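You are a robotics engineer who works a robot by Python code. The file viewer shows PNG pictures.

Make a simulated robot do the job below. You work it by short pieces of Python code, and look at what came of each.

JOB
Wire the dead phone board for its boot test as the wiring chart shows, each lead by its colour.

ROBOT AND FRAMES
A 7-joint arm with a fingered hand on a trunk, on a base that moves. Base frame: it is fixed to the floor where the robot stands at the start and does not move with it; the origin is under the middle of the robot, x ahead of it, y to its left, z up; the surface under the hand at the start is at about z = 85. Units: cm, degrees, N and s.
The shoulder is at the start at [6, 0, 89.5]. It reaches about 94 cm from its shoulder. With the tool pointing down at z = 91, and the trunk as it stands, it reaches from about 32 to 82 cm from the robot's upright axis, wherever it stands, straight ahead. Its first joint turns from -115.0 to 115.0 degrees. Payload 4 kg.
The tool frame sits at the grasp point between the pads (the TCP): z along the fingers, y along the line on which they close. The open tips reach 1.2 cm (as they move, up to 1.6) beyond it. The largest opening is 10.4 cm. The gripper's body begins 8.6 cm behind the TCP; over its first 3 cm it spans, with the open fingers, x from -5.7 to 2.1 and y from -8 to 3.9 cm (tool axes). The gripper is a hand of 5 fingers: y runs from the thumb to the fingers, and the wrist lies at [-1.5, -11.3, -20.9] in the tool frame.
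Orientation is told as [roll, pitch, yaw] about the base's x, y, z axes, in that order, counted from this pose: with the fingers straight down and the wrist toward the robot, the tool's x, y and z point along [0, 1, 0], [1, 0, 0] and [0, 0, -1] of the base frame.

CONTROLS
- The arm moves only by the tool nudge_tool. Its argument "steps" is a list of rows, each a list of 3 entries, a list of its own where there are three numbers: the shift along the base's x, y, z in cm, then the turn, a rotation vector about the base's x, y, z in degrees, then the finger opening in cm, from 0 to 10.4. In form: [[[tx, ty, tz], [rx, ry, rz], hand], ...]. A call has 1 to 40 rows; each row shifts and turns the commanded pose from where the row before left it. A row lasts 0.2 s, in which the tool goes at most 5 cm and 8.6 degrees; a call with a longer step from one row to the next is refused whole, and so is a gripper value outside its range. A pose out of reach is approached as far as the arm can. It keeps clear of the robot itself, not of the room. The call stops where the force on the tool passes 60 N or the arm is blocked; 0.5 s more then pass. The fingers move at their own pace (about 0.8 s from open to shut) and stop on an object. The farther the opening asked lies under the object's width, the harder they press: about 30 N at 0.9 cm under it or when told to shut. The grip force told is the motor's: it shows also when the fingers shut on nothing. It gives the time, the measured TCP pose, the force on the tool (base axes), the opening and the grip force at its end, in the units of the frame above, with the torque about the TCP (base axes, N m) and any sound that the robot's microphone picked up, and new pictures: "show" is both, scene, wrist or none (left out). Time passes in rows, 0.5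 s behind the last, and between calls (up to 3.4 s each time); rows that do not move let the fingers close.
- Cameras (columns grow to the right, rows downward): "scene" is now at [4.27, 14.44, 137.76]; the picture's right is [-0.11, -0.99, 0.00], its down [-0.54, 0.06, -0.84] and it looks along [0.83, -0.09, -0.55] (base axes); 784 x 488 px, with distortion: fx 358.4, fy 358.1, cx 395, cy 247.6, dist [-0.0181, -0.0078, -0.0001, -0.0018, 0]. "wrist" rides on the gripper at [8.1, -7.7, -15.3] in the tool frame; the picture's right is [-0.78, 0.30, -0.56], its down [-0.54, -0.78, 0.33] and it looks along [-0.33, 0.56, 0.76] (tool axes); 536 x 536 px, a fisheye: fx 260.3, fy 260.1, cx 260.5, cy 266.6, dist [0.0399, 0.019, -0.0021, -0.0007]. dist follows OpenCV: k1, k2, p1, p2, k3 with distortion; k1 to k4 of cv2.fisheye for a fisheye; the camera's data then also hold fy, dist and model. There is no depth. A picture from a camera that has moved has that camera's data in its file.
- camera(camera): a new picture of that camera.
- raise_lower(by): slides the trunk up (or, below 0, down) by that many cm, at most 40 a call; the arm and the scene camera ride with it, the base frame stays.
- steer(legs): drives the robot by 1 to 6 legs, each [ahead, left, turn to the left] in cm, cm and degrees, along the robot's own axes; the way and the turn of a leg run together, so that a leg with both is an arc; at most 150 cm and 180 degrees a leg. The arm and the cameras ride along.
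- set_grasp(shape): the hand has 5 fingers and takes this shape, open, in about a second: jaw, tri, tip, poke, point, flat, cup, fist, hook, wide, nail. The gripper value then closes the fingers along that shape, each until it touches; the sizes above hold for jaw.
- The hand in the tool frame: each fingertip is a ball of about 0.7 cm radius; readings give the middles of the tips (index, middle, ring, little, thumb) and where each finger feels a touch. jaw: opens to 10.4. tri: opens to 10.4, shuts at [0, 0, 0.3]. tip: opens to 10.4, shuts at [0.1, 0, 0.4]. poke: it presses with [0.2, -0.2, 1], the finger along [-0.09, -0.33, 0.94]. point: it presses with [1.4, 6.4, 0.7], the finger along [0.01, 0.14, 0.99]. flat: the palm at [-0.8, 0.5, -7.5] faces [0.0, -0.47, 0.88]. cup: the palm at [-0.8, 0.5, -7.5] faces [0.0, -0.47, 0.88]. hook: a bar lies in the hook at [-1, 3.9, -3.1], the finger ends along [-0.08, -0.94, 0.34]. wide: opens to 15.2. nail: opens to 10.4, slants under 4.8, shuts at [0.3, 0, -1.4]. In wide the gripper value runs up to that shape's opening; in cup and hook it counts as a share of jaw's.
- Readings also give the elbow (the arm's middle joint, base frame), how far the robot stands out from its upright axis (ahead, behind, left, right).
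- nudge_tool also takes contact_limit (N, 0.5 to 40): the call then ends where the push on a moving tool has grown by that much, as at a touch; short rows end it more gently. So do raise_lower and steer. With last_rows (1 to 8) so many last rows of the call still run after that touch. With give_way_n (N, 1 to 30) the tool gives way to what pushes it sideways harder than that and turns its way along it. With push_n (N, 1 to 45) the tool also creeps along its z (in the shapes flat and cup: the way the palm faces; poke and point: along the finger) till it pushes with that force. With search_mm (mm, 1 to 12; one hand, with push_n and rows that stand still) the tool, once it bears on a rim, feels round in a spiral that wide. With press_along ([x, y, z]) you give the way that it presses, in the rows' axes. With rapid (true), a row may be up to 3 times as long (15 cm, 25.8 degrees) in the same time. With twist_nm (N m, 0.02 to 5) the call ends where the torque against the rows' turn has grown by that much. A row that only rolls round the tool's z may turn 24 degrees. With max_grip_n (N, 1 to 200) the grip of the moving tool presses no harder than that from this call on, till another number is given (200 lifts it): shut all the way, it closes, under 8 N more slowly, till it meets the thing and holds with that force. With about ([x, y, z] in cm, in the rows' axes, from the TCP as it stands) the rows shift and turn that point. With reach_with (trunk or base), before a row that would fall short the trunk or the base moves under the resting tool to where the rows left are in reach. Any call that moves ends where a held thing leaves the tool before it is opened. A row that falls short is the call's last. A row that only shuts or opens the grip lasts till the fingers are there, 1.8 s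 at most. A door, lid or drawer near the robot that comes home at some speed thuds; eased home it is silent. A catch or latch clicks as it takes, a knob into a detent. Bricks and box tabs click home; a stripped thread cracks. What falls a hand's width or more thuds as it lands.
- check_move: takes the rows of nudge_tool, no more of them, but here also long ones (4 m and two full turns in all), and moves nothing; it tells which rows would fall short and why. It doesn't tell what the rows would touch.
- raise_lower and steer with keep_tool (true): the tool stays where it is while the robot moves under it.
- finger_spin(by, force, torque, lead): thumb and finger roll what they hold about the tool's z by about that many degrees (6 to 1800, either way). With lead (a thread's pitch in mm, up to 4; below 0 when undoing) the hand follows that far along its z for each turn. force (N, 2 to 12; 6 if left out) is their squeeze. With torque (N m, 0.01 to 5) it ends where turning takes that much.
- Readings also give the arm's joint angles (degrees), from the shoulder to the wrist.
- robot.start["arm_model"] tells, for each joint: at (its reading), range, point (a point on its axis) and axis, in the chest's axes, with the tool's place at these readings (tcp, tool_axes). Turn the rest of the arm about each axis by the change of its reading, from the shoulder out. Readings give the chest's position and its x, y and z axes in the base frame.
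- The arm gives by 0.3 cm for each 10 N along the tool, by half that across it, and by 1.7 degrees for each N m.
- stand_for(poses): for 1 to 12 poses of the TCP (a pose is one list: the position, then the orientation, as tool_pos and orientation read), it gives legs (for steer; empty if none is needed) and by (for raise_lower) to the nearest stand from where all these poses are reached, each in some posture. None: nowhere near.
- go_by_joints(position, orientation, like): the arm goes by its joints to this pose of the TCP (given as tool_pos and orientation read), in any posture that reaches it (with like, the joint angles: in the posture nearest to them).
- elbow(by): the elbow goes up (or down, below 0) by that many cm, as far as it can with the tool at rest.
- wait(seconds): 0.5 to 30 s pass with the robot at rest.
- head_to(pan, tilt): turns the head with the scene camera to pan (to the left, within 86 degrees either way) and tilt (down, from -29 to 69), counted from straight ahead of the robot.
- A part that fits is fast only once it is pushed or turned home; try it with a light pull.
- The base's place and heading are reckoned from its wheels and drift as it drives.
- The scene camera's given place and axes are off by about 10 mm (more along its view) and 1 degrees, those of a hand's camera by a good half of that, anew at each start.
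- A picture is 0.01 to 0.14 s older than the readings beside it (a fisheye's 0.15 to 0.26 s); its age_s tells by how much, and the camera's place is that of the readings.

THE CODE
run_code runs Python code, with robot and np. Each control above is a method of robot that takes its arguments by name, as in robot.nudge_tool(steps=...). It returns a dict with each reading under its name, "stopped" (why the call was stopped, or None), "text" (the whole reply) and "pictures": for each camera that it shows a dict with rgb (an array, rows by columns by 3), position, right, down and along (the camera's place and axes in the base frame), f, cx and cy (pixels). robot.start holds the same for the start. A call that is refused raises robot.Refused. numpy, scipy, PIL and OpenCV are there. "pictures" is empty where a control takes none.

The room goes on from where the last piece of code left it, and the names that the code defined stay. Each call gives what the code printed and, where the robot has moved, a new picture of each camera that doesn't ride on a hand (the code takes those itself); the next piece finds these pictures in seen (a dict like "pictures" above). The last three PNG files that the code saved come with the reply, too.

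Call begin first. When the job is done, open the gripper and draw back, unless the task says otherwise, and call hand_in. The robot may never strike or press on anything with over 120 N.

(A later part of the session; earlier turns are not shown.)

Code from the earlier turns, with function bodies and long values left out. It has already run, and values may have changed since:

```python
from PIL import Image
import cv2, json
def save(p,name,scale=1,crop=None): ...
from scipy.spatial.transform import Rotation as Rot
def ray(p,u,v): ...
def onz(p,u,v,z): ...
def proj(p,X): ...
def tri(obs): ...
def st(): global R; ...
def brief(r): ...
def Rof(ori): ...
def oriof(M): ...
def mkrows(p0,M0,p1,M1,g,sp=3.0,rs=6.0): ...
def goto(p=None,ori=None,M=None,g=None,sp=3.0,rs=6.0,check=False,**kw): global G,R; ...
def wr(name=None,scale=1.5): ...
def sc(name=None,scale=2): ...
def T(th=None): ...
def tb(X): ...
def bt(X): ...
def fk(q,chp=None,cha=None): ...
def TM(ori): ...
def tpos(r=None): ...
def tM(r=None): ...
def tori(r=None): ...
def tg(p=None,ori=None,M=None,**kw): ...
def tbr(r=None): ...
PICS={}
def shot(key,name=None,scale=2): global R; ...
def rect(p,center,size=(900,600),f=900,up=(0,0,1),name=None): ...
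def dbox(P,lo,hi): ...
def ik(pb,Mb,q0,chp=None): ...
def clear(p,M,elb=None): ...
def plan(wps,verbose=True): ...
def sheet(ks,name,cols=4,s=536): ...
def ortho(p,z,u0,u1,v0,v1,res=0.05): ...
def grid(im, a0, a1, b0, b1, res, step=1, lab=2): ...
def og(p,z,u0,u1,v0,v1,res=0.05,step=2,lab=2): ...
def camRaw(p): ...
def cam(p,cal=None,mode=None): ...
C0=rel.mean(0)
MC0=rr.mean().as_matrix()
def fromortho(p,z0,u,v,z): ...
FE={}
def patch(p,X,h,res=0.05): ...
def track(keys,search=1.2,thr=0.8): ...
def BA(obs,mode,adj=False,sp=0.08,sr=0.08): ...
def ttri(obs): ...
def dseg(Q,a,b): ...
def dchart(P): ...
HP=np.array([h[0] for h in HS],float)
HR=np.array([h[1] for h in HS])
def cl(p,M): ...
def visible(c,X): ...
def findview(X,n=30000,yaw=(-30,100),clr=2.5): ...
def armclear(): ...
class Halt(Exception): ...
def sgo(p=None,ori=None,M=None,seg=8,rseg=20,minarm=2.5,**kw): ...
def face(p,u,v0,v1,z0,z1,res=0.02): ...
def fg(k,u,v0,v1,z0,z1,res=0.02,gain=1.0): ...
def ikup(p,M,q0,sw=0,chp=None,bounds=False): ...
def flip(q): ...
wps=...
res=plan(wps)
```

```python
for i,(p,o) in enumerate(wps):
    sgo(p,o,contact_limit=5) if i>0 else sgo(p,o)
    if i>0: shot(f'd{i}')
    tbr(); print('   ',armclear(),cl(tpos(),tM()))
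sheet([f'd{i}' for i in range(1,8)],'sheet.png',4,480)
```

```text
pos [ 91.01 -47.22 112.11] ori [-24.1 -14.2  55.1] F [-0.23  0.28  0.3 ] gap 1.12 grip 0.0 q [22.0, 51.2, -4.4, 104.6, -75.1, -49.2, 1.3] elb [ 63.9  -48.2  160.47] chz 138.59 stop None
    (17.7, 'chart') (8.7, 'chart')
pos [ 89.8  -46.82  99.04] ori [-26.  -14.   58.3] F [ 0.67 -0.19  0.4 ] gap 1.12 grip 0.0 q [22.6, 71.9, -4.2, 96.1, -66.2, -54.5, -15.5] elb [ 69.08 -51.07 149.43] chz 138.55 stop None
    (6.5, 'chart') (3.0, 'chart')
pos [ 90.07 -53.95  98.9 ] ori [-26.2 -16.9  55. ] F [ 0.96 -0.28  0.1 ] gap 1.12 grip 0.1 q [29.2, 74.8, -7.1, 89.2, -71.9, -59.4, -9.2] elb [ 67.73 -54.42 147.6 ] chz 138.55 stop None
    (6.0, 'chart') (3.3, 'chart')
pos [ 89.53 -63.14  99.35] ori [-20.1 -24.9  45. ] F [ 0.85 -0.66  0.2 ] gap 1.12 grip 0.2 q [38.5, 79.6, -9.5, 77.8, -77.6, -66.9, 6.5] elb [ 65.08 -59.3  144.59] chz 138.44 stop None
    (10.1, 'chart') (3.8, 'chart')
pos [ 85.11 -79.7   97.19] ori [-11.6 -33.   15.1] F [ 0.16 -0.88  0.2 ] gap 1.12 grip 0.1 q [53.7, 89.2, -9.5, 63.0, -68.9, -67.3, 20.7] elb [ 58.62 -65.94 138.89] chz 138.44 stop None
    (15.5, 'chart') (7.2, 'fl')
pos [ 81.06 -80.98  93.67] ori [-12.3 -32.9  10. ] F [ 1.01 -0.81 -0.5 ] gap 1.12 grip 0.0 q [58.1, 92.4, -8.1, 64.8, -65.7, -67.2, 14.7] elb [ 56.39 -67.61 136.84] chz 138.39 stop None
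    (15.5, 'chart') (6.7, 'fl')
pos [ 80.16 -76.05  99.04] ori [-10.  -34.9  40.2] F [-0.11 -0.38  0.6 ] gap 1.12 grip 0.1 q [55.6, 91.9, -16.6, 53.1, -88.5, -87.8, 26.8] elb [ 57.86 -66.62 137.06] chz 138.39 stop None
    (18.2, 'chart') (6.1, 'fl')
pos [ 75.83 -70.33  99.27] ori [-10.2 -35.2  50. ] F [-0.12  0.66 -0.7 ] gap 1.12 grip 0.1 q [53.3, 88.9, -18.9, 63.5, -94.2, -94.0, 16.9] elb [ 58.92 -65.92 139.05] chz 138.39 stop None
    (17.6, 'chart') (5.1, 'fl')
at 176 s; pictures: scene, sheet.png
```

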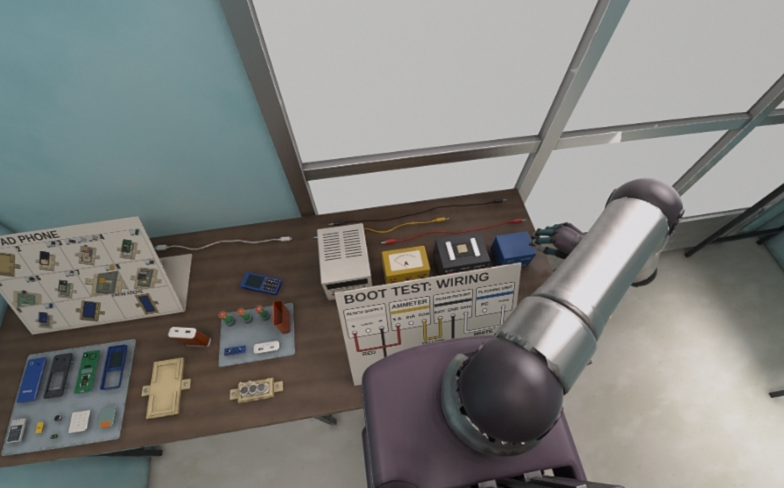

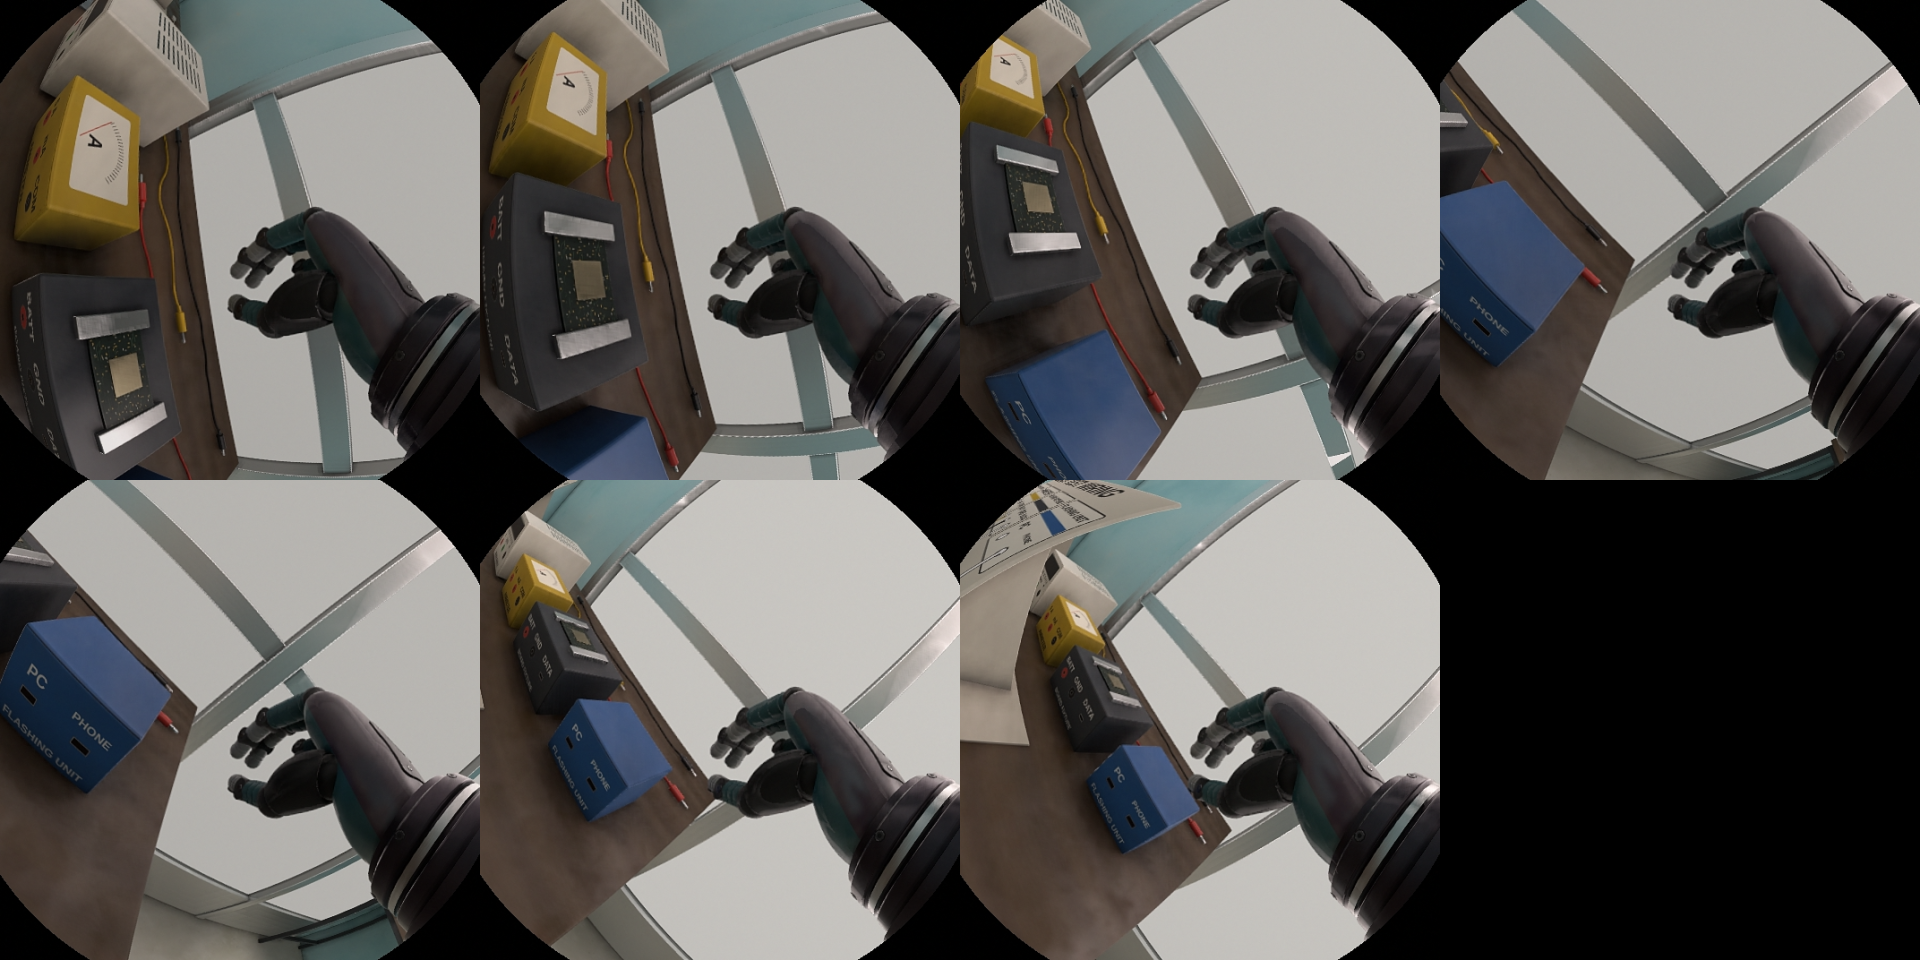

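```python
Image.fromarray(np.vstack([fg(k,76.4,-74,-27,85,93.5,0.028,2.2) for k in ['d1','d2','d3','d5','d6','d7']])).save('f.png')
```

```text
at 176 s; pictures: f.png
```

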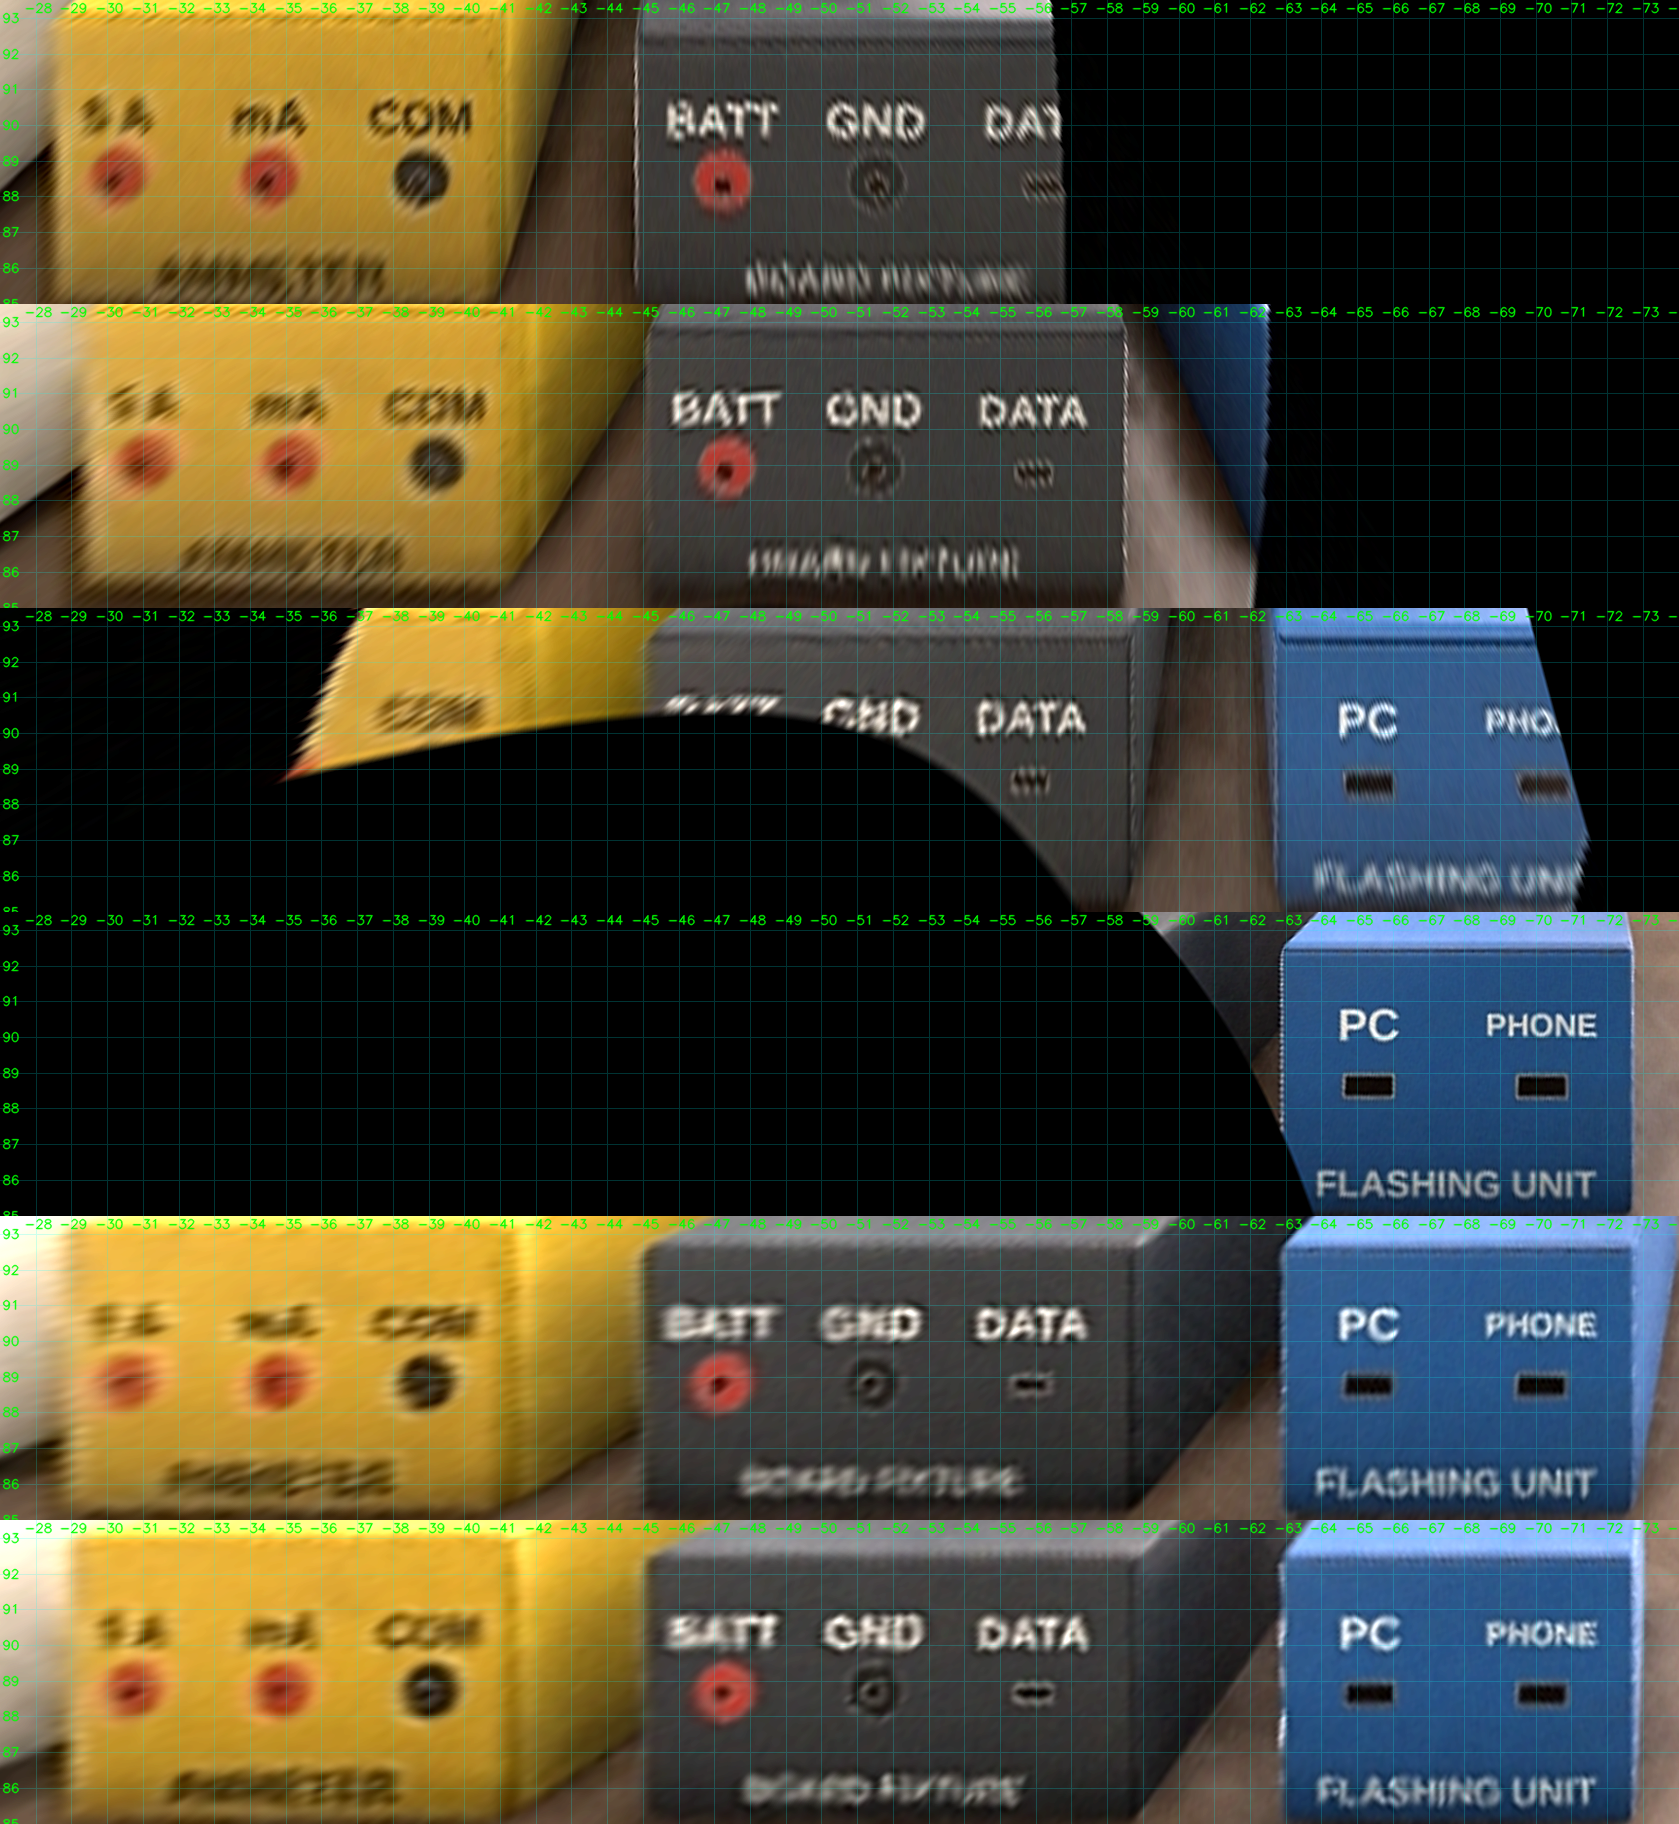

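```python
def onu(p,uv,u):
    o,d=ray(p,*uv); o=tb(o); d=tb(d); return o+d*(u-o[0])/d[0]
def patchF(p,F,X,h,res=0.04):
    n=int(round(2*h/res)); a=(np.arange(n+1)-n/2)*res; A,B=np.meshgrid(a,a)
    e1,e2=axesF(F); P=X+A[...,None]*e1+B[...,None]*e2
    uv=proj(p,bt(P.reshape(-1,3))).reshape(n+1,n+1,2).astype(np.float32)
    return cv2.remap(p['rgb'],uv[...,0],uv[...,1],cv2.INTER_CUBIC).astype(np.float32)
def axesF(F): return (np.array([0,-1.,0]),np.array([0,0,-1.])) if F.get('face') else (np.array([0,-1.,0]),np.array([-1.,0,0]))
def track(keys,search=1.2,thr=0.8,names=None):
    obs=[]; res=.04; search=round(search/res)*res
    for n,F in FE.items():
        if names and n not in names: continue
        pr=cam(PICS[F['ref']]); X=F['X'].copy()
        if 'uv' in F: X=onu(pr,F['uv'],X[0]) if F.get('face') else tb(onz(pr,*F['uv'],X[2]))
        else: F['uv']=proj(pr,bt(X))
        h=round(F['h']/res)*res; tp=patchF(pr,F,X,h); e1,e2=axesF(F); nrm=np.array([-1.,0,0]) if F.get('face') else np.array([0,0,1.])
        for k in keys:
            p=cam(PICS[k]); uv=proj(p,bt(X)); d=tb(p['position'])-X
            if d@nrm/np.linalg.norm(d)<0.25: continue
            if np.hypot(uv[0]-260,uv[1]-266)>290 or uv.min()<8 or uv.max()>528: continue
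            c=cv2.matchTemplate(patchF(p,F,X,h+search),tp,cv2.TM_CCOEFF_NORMED); j,i=np.unravel_index(c.argmax(),c.shape)
            if c[j,i]<thr or min(i,j)==0 or j==c.shape[0]-1 or i==c.shape[1]-1: continue
            dj=(c[j-1,i]-c[j+1,i])/(2*(c[j-1,i]-2*c[j,i]+c[j+1,i])); di=(c[j,i-1]-c[j,i+1])/(2*(c[j,i-1]-2*c[j,i]+c[j,i+1]))
            Y=X+((i+di)*res-search)*e1+((j+dj)*res-search)*e2
            obs.append((n,k,proj(p,bt(Y)),c[j,i]))
    return obs
for n,(u,v,z,h,rf) in {'plus':(75.3,-13.5,89.2,1.1,'c14'),'earth':(75.3,-17.75,89.2,1.1,'c14'),'minus':(75.3,-22.0,89.2,1.1,'c14'),'disp1':(75.3,-12.3,96.4,.8,'c14'),'disp2':(75.3,-23.3,93.0,.8,'c14'),
   '5A':(76.4,-30.35,88.55,1.1,'d1'),'mA':(76.4,-34.55,88.5,1.1,'d1'),'COM':(76.4,-38.8,88.5,1.1,'d1'),'BATT':(76.4,-47.3,88.9,1.1,'d2'),'GND':(76.4,-51.5,88.9,1.1,'d2'),'DATA':(76.4,-55.9,88.65,.9,'d7'),
   'tBATT':(76.4,-47.3,90.5,1.4,'d2'),'tGND':(76.4,-51.5,90.5,1.4,'d2'),'tDATA':(76.4,-55.9,90.5,1.4,'d2'),'PC':(76.4,-65.3,88.63,1.0,'d5'),'PHONE':(76.4,-70.15,88.63,1.0,'d5'),'tPC':(76.4,-65.3,90.3,1.1,'d5'),'tPHONE':(76.4,-70.15,90.3,1.1,'d5')}.items():
    FE[n]=dict(X=np.array([u,v,z]),h=h,ref=rf,face=True)
for n,(u,v,z,h,rf) in {'flBR':(84.3,-72.6,92.5,1.0,'b5'),'cl1':(84.6,-48.0,93.2,.9,'b5'),'cl2':(78.5,-55.5,93.2,.9,'b5')}.items(): FE[n]=dict(X=np.array([u,v,z]),h=h,ref=rf)
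keys=list(PICS)
for it in range(3):
    obs=track(keys,1.0 if it==0 else .4,0.8)
    c,Xs,ad=BA(obs,'cam',True,0.08,0.1); CAL=c
    for n in Xs: FE[n]['X']=Xs[n]
    for k in ad: PICS[k]['adj']=ad[k]
for n in Xs: print(n,Xs[n],sum(o[0]==n for o in obs))
for k in ad: print(k,tb(ad[k][:3]),tb(ad[k][3:]),sum(o[1]==k for o in obs))
CT=C0+MC0@CAL[:3]; MCT=MC0@Rot.from_rotvec(np.radians(CAL[3:])).as_matrix(); print(CT)
```

```text
cam True n 260 median px 0.09 p90 0.23 cal [-0.68 -0.69 -0.83 -0.08 -0.46 -0.25] sd [0.08 0.05 0.08 0.06 0.06 0.06]
cam True n 261 median px 0.09 p90 0.23 cal [-0.68 -0.69 -0.82 -0.08 -0.45 -0.25] sd [0.08 0.05 0.08 0.06 0.06 0.06]
cam True n 261 median px 0.09 p90 0.23 cal [-0.68 -0.69 -0.82 -0.08 -0.45 -0.25] sd [0.08 0.05 0.08 0.06 0.06 0.06]
5A [ 76.42 -30.56  88.7 ] 4
A [ 79.5  -34.76  93.14] 14
BATT [ 76.39 -47.19  88.71] 3
COM [ 76.41 -38.91  88.69] 4
DATA [ 76.36 -55.9   88.7 ] 2
GND [ 76.35 -51.48  88.89] 1
PC [ 76.33 -65.37  88.72] 4
PHONE [ 76.36 -70.18  88.68] 4
cb [ 70.04 -57.95  85.15] 11
chip [ 81.54 -51.69  92.94] 15
cl1 [ 84.64 -47.95  93.07] 17
cl2 [ 78.53 -55.49  93.07] 15
d1 [ 83.07 -30.32  93.15] 16
d2 [ 82.94 -39.19  93.15] 17
d3 [ 77.91 -30.25  93.15] 17
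d4 [ 77.79 -39.12  93.14] 14
disp1 [ 75.28 -12.39  96.35] 3
disp2 [ 75.25 -23.32  93.  ] 3
earth [ 75.29 -17.82  89.16] 2
flBR [ 84.32 -72.58  92.44] 4
mA [ 76.41 -34.73  88.7 ] 5
minus [ 75.25 -22.03  89.21] 3
plus [ 75.32 -13.6   89.12] 2
redL [ 91.75 -32.19  85.81] 11
redR [ 92.46 -74.96  85.69] 7
tBATT [ 76.41 -47.17  90.3 ] 4
tDATA [ 76.39 -55.91  90.36] 4
tGND [ 76.4  -51.45  90.33] 4
tPC [ 76.36 -65.36  90.35] 4
tPHONE [ 76.39 -70.17  90.32] 4
v1 [ 81.86 -22.69  97.43] 12
v2 [ 82.02 -12.89  97.43] 8
v3 [ 81.93 -17.77  97.45] 9
yelR [ 97.01 -49.66  85.86] 14
a1 [-0.07  0.02  0.04] [0.02 0.04 0.01] 16
b0 [-0.02 -0.04 -0.06] [ 0.04  0.07 -0.07] 11
b1 [0.03 0.01 0.01] [ 0.02 -0.03 -0.05] 6
b10 [-0.04  0.01 -0.03] [ 0.06  0.04 -0.04] 11
b11 [-0.   -0.    0.03] [ 0.05  0.01 -0.02] 13
b2 [ 0.02 -0.04 -0.03] [ 0.07  0.02 -0.04] 14
b3 [ 0.    0.1  -0.05] [ 0.08  0.03 -0.01] 14
b4 [ 0.01  0.04 -0.02] [-0.03 -0.05  0.06] 14
b5 [ 0.03 -0.08  0.05] [-0.07 -0.03  0.08] 8
b6 [0.04 0.02 0.03] [ 0.02 -0.03  0.03] 5
b7 [0.05 0.1  0.04] [ 0.04 -0.03 -0.04] 11
b8 [-0.1   0.03  0.  ] [ 0.02  0.09 -0.04] 11
b9 [ 0.01 -0.02  0.03] [-0.03  0.02 -0.02] 11
c13 [-0.01  0.02 -0.04] [0.08 0.02 0.13] 16
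c14 [ 0.04 -0.09 -0.07] [ 0.03 -0.01  0.  ] 12
d1 [ 0.08  0.04 -0.07] [-0.02 -0.09 -0.  ] 15
d2 [-0.07  0.04  0.07] [-0.04 -0.02 -0.01] 14
d3 [-0.04 -0.07  0.04] [-0.02 -0.04  0.02] 11
d4 [-0.01 -0.01 -0.  ] [-0.  0. -0.] 2
d5 [ 0.03 -0.02  0.02] [-0.   -0.01 -0.01] 4
d6 [ 0.01 -0.01 -0.07] [-0.03  0.04 -0.02] 19
d7 [-0.04 -0.03  0.09] [-0.01 -0.    0.04] 23
[  9.31  -7.75 -15.67]
at 176 s; pictures: none, as the robot has not moved
```

```python
SOCK=dict(plus=(75.3,-13.6,89.15),minus=(75.28,-22.03,89.18),A5=(76.41,-30.55,88.7),COM=(76.41,-38.9,88.7),BATT=(76.39,-47.19,88.7),GND=(76.39,-51.44,88.72),DATA=(76.38,-55.9,88.7),PHONE=(76.36,-70.18,88.69))
wps=[([86,-68,110],[-10,-20,35]),([90,-45,110],[0,0,10]),([91.7,-33,100],[0,0,0])]
res=plan(wps)
sgo(*wps[0]); sgo(*wps[1])
R=robot.set_grasp(shape='tip'); G=3.0
sgo(*wps[2]); shot('e0'); tbr()
plan([([91.7,-32.8,92],[0,0,0]),([91.7,-32.8,86],[0,0,0])])
sgo([91.7,-32.8,92],[0,0,0],contact_limit=5); shot('e1','w1.png'); tbr(); print(R['fingertips'])
Image.fromarray(np.hstack([og(cam(PICS[k]),85.8,88,96,-39,-27,0.015,1,1) for k in ['e0','e1']])).save('o.png')
Image.fromarray(fg('d5',76.36,-72,-63.5,87.5,90,0.008,3.5)).save('f.png')
```

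```text
[ 86. -68. 110.] [-10. -20.  35.] clear (7.8, 'fl') ikerr 0.0 q [ 36.  64. -21.  85. -84. -69.  28.]
[ 90. -45. 110.] [ 0.  0. 10.] clear (9.1, 'chart') ikerr 0.0 q [  4.  48. -12. 105. -67. -22.  52.]
[ 91.7 -33.  100. ] [0. 0. 0.] clear (7.4, 'sup') ikerr 0.0 q [-24.  67. -23.  99. -24. -22.  45.]
pos [ 91.53 -32.98 100.36] ori [0.1 0.  0. ] F [ 0.14 -0.25  0.  ] gap 2.84 grip 0.1 q [-22.3, 65.2, -21.1, 100.1, -22.0, -21.8, 41.9] elb [ 68.15 -25.82 153.08] chz 138.5 stop None
[ 91.7 -32.8  92. ] [0. 0. 0.] clear (3.8, 'amm') ikerr 0.0 q [-23.  79. -22.  91. -16. -25.  41.]
[ 91.7 -32.8  86. ] [0. 0. 0.] clear (-0.5, 'table') ikerr 0.0 q [-24.  89. -22.  83. -12. -26.  41.]
pos [ 91.79 -32.86  91.96] ori [0.1 0.  0. ] F [0.65 0.44 0.3 ] gap 2.84 grip 0.1 q [-23.7, 79.4, -22.5, 91.3, -16.2, -26.1, 42.5] elb [ 70.32 -24.28 144.78] chz 138.5 stop None
[[0.07, 2.22, 0.36], [-0.87, -0.4, -4.71], [-2.48, -0.73, -5.54], [-3.6, -0.8, -6.16], [-0.05, -2.29, 0.29]]
at 191 s; pictures: scene, w1.png, o.png, f.png
```

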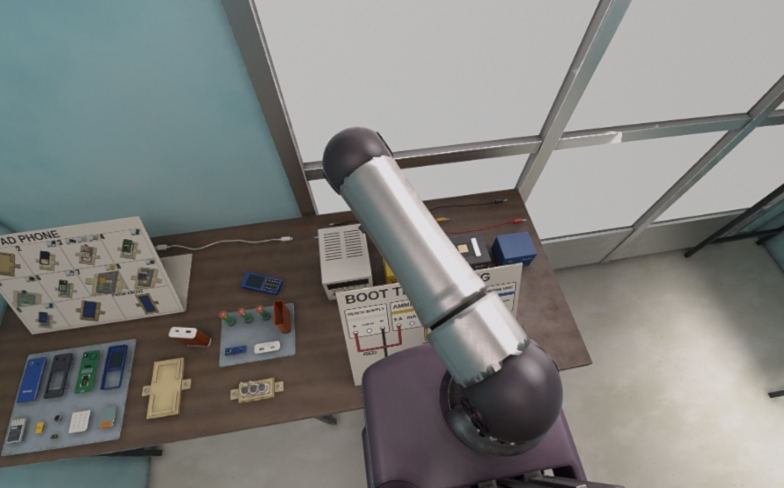

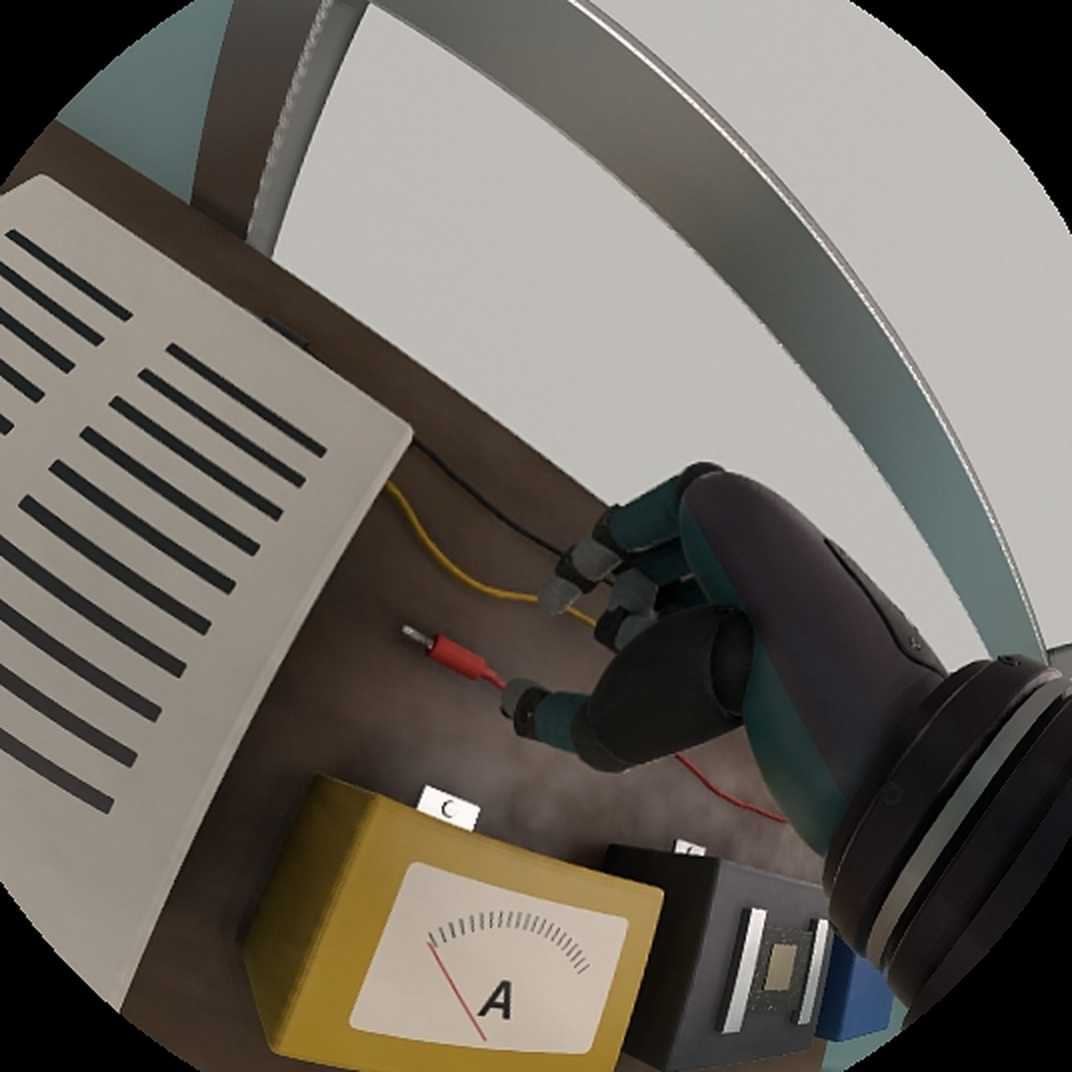

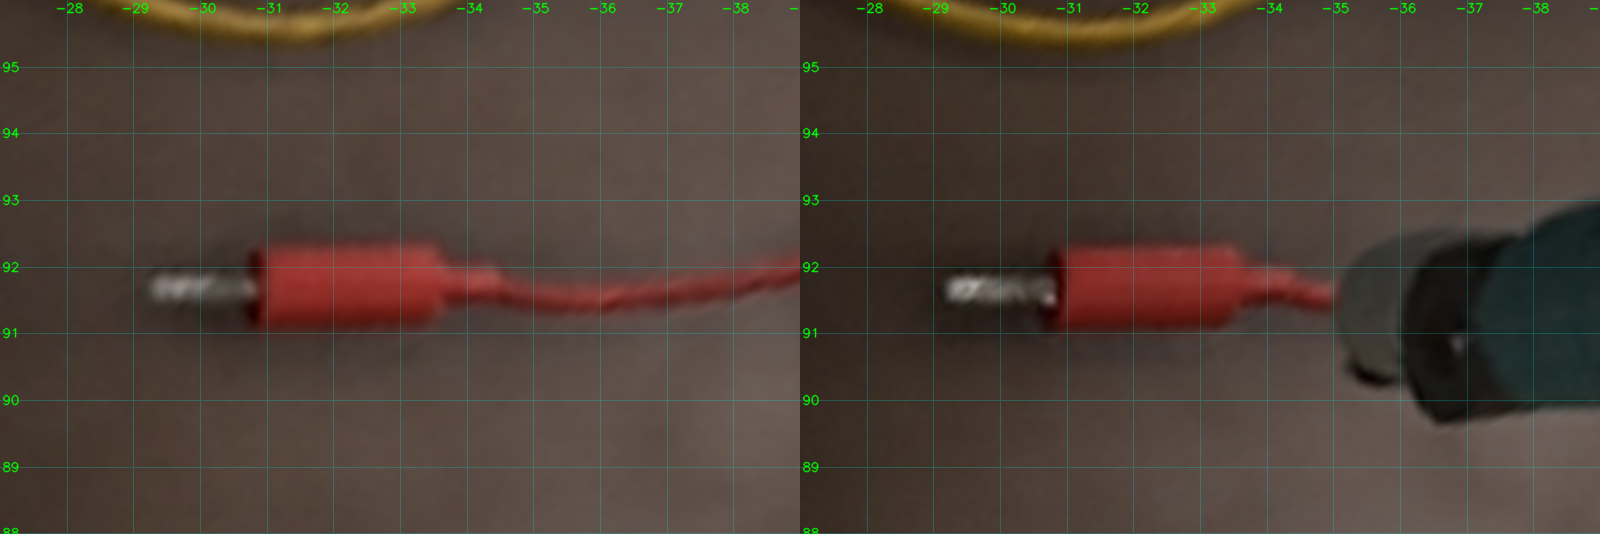

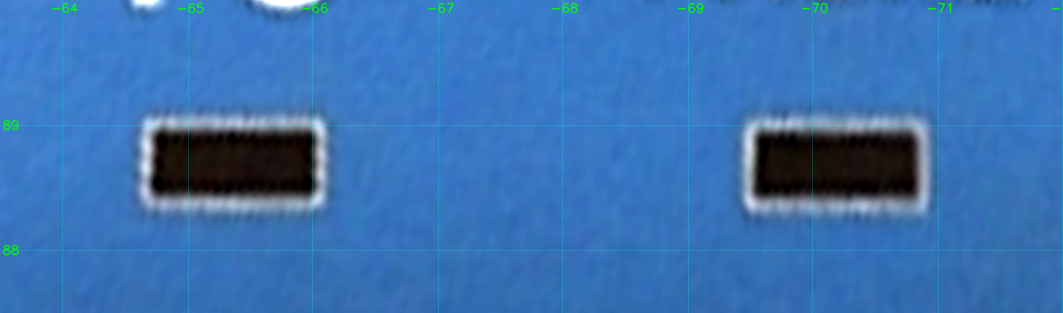

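```python
def Mh(yaw,lean=0,roll=0): return Rof([-lean,-roll,yaw])
def settle():
    global R
    R=robot.wait(seconds=0.5); return R
def fine(p,M,tol=0.06,n=3,**kw):
    p=np.array(p,float)
    for i in range(n):
        settle()
        if np.linalg.norm(tpos()-p)<tol and np.degrees(Rot.from_matrix(tM()@M.T).magnitude())<0.35: break
        tg(p,M=M,sp=1.0,rs=3,**kw)
        if R['stopped']: raise Halt(R['stopped'])
    else: settle()
def rel(d,n=1,g=None,rot=(0,0,0),**kw):
    global R,G
    if g is not None: G=g
    R=robot.nudge_tool(steps=[[(bt(d)/n).tolist(),(bt(rot)/n).tolist(),G]]*n,**kw); return R
def tview(k,plane='z',off=0.4,ext=(-2.5,5,-2.5,2.5),res=0.01,gain=1.5):
    """in-hand view in tool frame; x to the right"""
    p=PICS[k]; q=dict(p); q['position']=CT; q['right'],q['down'],q['along']=MCT.T
    xs=np.arange(ext[0],ext[1],res); ys=np.arange(ext[2],ext[3],res); X,Y=np.meshgrid(xs,ys)
    P=np.stack([X,Y,np.full_like(X,off)],-1) if plane=='z' else np.stack([X,np.full_like(X,off),Y],-1)
    uv=proj(q,P.reshape(-1,3)).reshape(*X.shape,2).astype(np.float32)
    im=np.clip(cv2.remap(p['rgb'],uv[...,0],uv[...,1],cv2.INTER_CUBIC).astype(float)*gain,0,255).astype(np.uint8); ov=im.copy()
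    for x in np.arange(np.ceil(ext[0]*2)/2,ext[1],.5):
        c=int(round((x-ext[0])/res)); cv2.line(ov,(c,0),(c,im.shape[0]),(0,255,255),1)
    for y in np.arange(np.ceil(ext[2]*2)/2,ext[3],.5):
        c=int(round((y-ext[2])/res)); cv2.line(ov,(0,c),(im.shape[1],c),(0,255,255),1)
    im=cv2.addWeighted(im,.75,ov,.25,0)
    for x in np.arange(np.ceil(ext[0]),ext[1]): cv2.putText(im,f'{x:g}',(int((x-ext[0])/res)-4,12),0,.45,(0,255,0),1,cv2.LINE_AA)
    for y in np.arange(np.ceil(ext[2]),ext[3]): cv2.putText(im,f'{y:g}',(2,int((y-ext[2])/res)+4),0,.45,(0,255,0),1,cv2.LINE_AA)
    return im
M=Mh(0,8)
sgo([91.68,-32.7,88],M=M,contact_limit=4); fine([91.68,-32.7,87.3],M); tbr(); print(cl(tpos(),tM()),clear(tpos(),tM()))
rel([0,0,-1.6],16,contact_limit=2.5); print(R['text']); tbr()
shot('e2','w1.png'); tbr()
Image.fromarray(tview('e2',off=0.45)).save('t.png')
```

```text
pos [ 91.7  -32.76  87.5 ] ori [-8.  0.  0.] F [-0.15 -0.16  0.3 ] gap 2.84 grip 0.0 q [-32.8, 89.3, -29.0, 84.6, -3.6, -20.9, 39.7] elb [ 68.36 -19.24 138.7 ] chz 138.5 stop None
(0.9, 'table') {'sup': 3.156743469102031, 'amm': 1.6366122196517048, 'fix': 8.872091074880997, 'fl': 26.382978098063468, 'win': 10.499627659902817, 'pb': 16.65057518820227, 'kp': 45.19532844024888, 'table': 0.9013863686535502, 'chart': 10.310561388622876}
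time_s: 200.5
tool_pos: [97.28, -5.89, 86.26]
orientation: [-8.0, 0.0, 16.1]
wrist_force: [-0.3, 0.0, 0.8]
torque: [-0.01, -0.03, 0.02]
finger_gap: 2.92
gripper_force: 0.0
shape: tip
fingertips: [[0.07, 2.22, 0.36], [-0.87, -0.4, -4.71], [-2.48, -0.73, -5.54], [-3.6, -0.8, -6.16], [-0.05, -2.29, 0.29]]
touch: [[0.3, 2.42, 1.2], -, -, -, -]
joint angles: [-32.8, 91.1, -29.1, 82.9, -2.5, -20.8, 39.6]
elbow: [70.93, 0.5, 137.71]
joints allow a turn about the tool's z of: [40.0, -140.0]
trunk travel left (down, up): [-96.5, 2.5]
robot x, y, heading: [41.65, -27.5, 15.3]
stands out: [63.9, 27.6, 27.6, 27.6]
chest position: [41.7, -26.9, 138.49]
chest axes: [[0.964, 0.2658, -0.0018], [-0.2659, 0.964, -0.0013], [0.0014, 0.0018, 1.0]]
head pan, tilt: [-10.0, 59.9]
stopped in row 14: the force on the tool changed by as much as was asked; the commanded pose now lies on the row's line, as far along as the tool got
pos [ 91.83 -32.64  86.26] ori [-8.  0.  0.] F [-0.29  0.08  0.8 ] gap 2.92 grip 0.0 q [-32.8, 91.1, -29.1, 82.9, -2.5, -20.8, 39.6] elb [ 68.29 -19.19 137.71] chz 138.49 stop stopped in row 14: the force on the tool changed by as much as was asked; the commanded pose now lies on the row's line, as far along as the tool got
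pos [ 91.82 -32.61  86.27] ori [-8.  0.  0.] F [-0.5 -1.  -0.1] gap 2.92 grip 0.1 q [-32.8, 91.1, -29.0, 83.0, -2.5, -20.8, 39.6] elb [ 68.29 -19.19 137.71] chz 138.5 stop None
at 201 s; pictures: scene, w1.png, t.png
```

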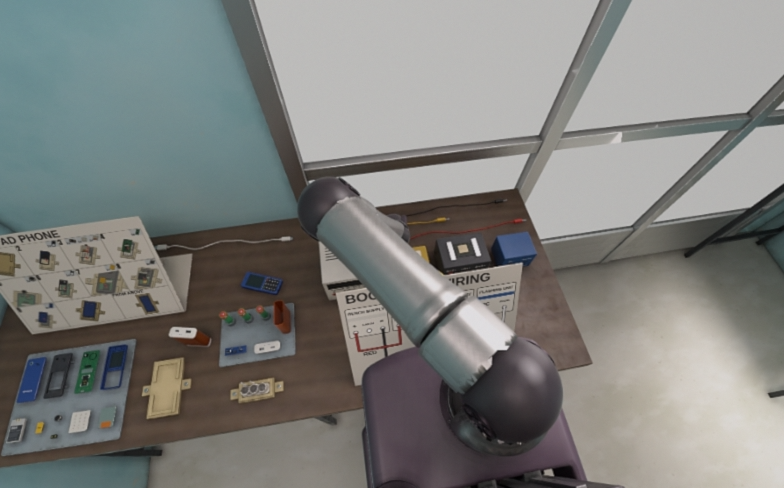

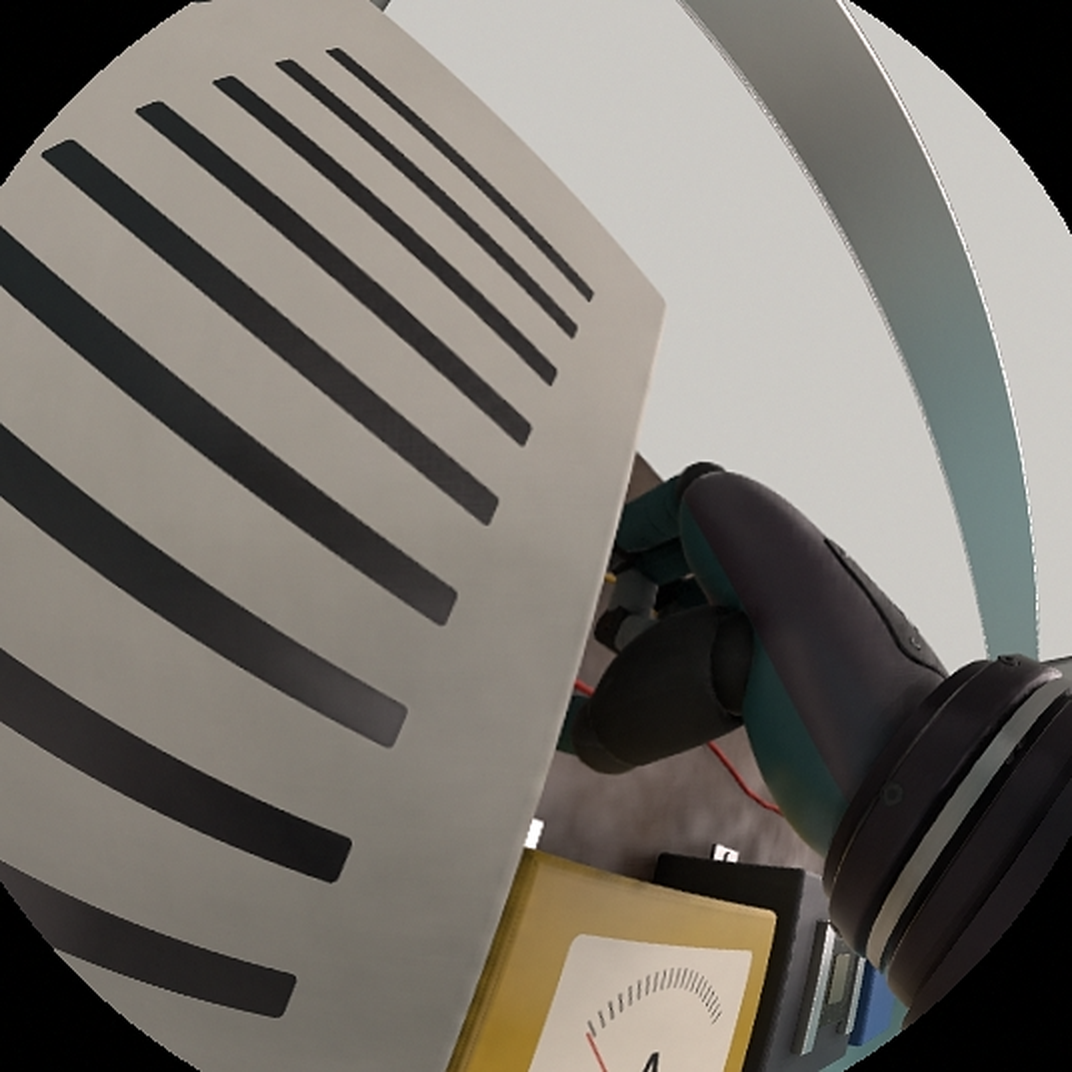

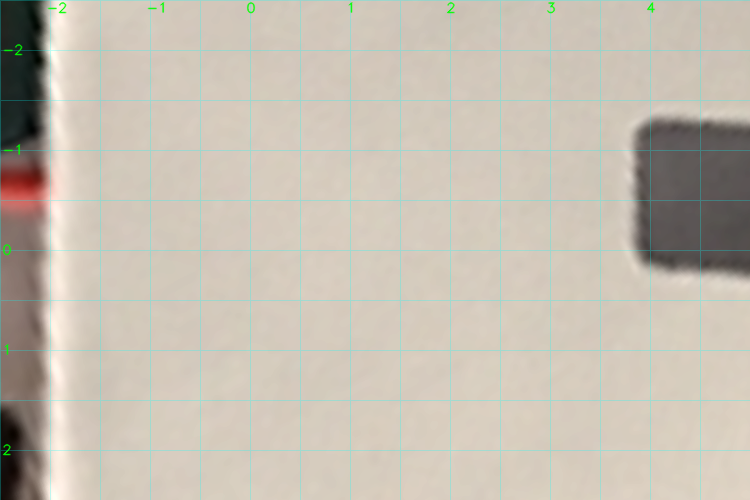

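```python
rel([-0.1,-0.05,0.05],1)
rel([0,0,0],2,g=1.8)
rel([0,0,0],4,g=0.0,max_grip_n=25); print(R['text'][:420])
rel([0,0,3],6); rel([0,-3,5],6); shot('e3','w1.png'); tbr(); print(R['fingertips'],R.get('touch'))
Image.fromarray(np.hstack([tview('e3',off=0.6),tview('e3','y',0,(-2.5,5,-2,3))])).save('t.png')
```

```text
time_s: 204.8
tool_pos: [97.06, -6.0, 86.44]
orientation: [-8.0, 0.0, 16.1]
wrist_force: [0.5, 0.1, 3.0]
mean force: [0.01, 0.05, 1.7]
torque: [0.01, -0.01, 0.03]
finger_gap: 0.58
gripper_force: 4.9
shape: tip
fingertips: [[0.12, 0.96, 0.4], [-0.86, -0.25, -5.18], [-2.5, -0.67, -6.04], [-3.76, -0.72, -6.51], [0.04, -0.98, 0.3]]
touch: [[0.15, 0.53, 0.58], -, -, -, [0.12, -0.5, 0.5]]
joint angles: [-32.9, 90.9, -29.0,
pos [ 91.74 -35.59  92.6 ] ori [-8.  0.  0.] F [-0.29  0.81  0.6 ] gap 0.02 grip 24.8 q [-28.1, 80.5, -27.8, 91.8, -10.0, -22.5, 37.7] elb [ 69.29 -22.03 144.2 ] chz 138.5 stop None
[[0.16, 0.53, 0.41], [-0.88, -0.21, -5.91], [-2.49, -0.43, -6.55], [-3.69, -0.5, -7.03], [-0.27, -0.23, 0.22]] None
at 208 s; pictures: scene, w1.png, t.png
```

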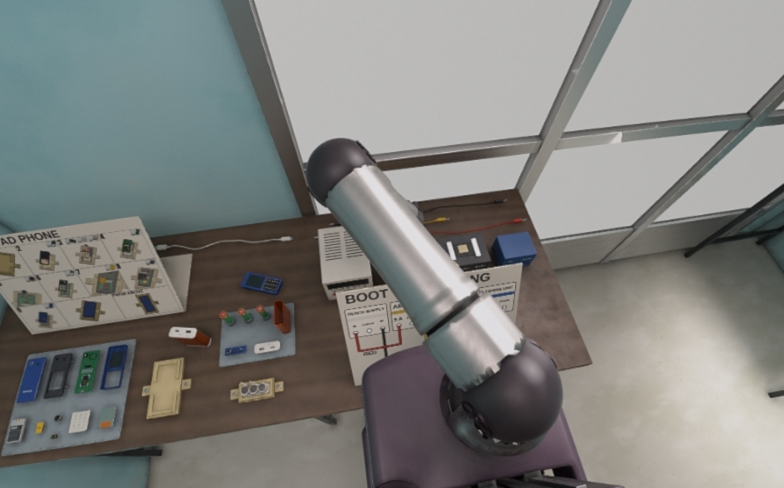

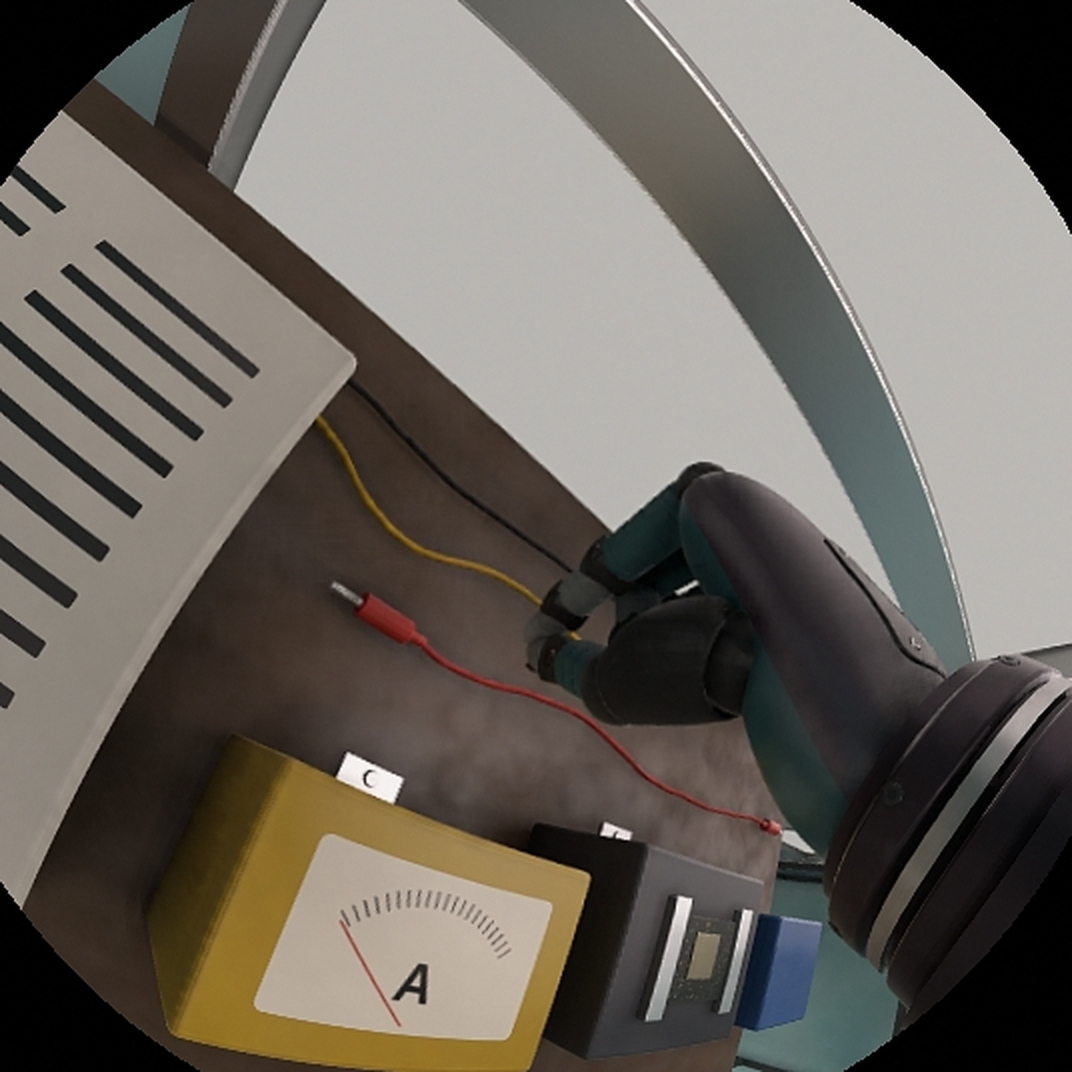

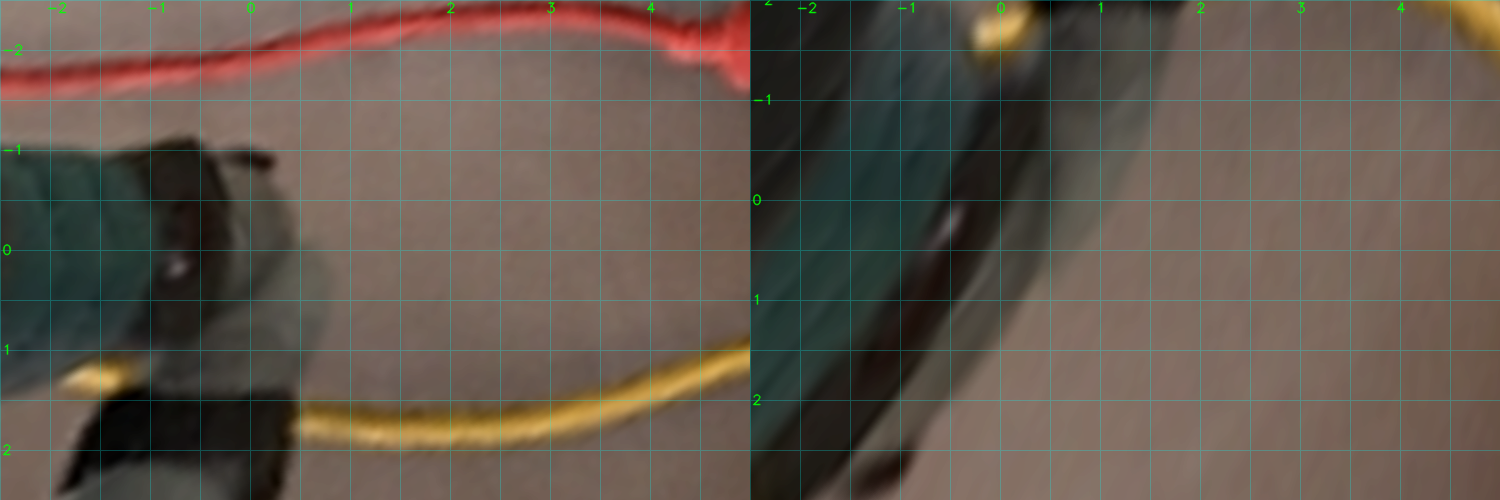

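```python
rel([0,0,0],2,g=2.3)
R=robot.set_grasp(shape='nail'); rel([0,0,0],4,g=2.3,max_grip_n=5)
shot('e4','w1.png'); tbr(); print(R['fingertips'])
Image.fromarray(og(cam(PICS['e4']),85.7,88,96,-39,-27,0.012,1,1)).save('o.png')
```

```text
pos [ 91.73 -35.58  92.59] ori [-8.  0.  0.] F [-0.03  0.63  0.3 ] gap 2.27 grip 0.0 q [-28.1, 80.5, -27.8, 91.8, -10.0, -22.5, 37.7] elb [ 69.29 -22.03 144.2 ] chz 138.5 stop None
[[0.35, 1.98, -1.42], [-0.87, -0.4, -4.71], [-2.49, -0.69, -5.51], [-3.66, -0.77, -6.2], [0.21, -2.01, -1.58]]
at 214 s; pictures: scene, w1.png, o.png
```

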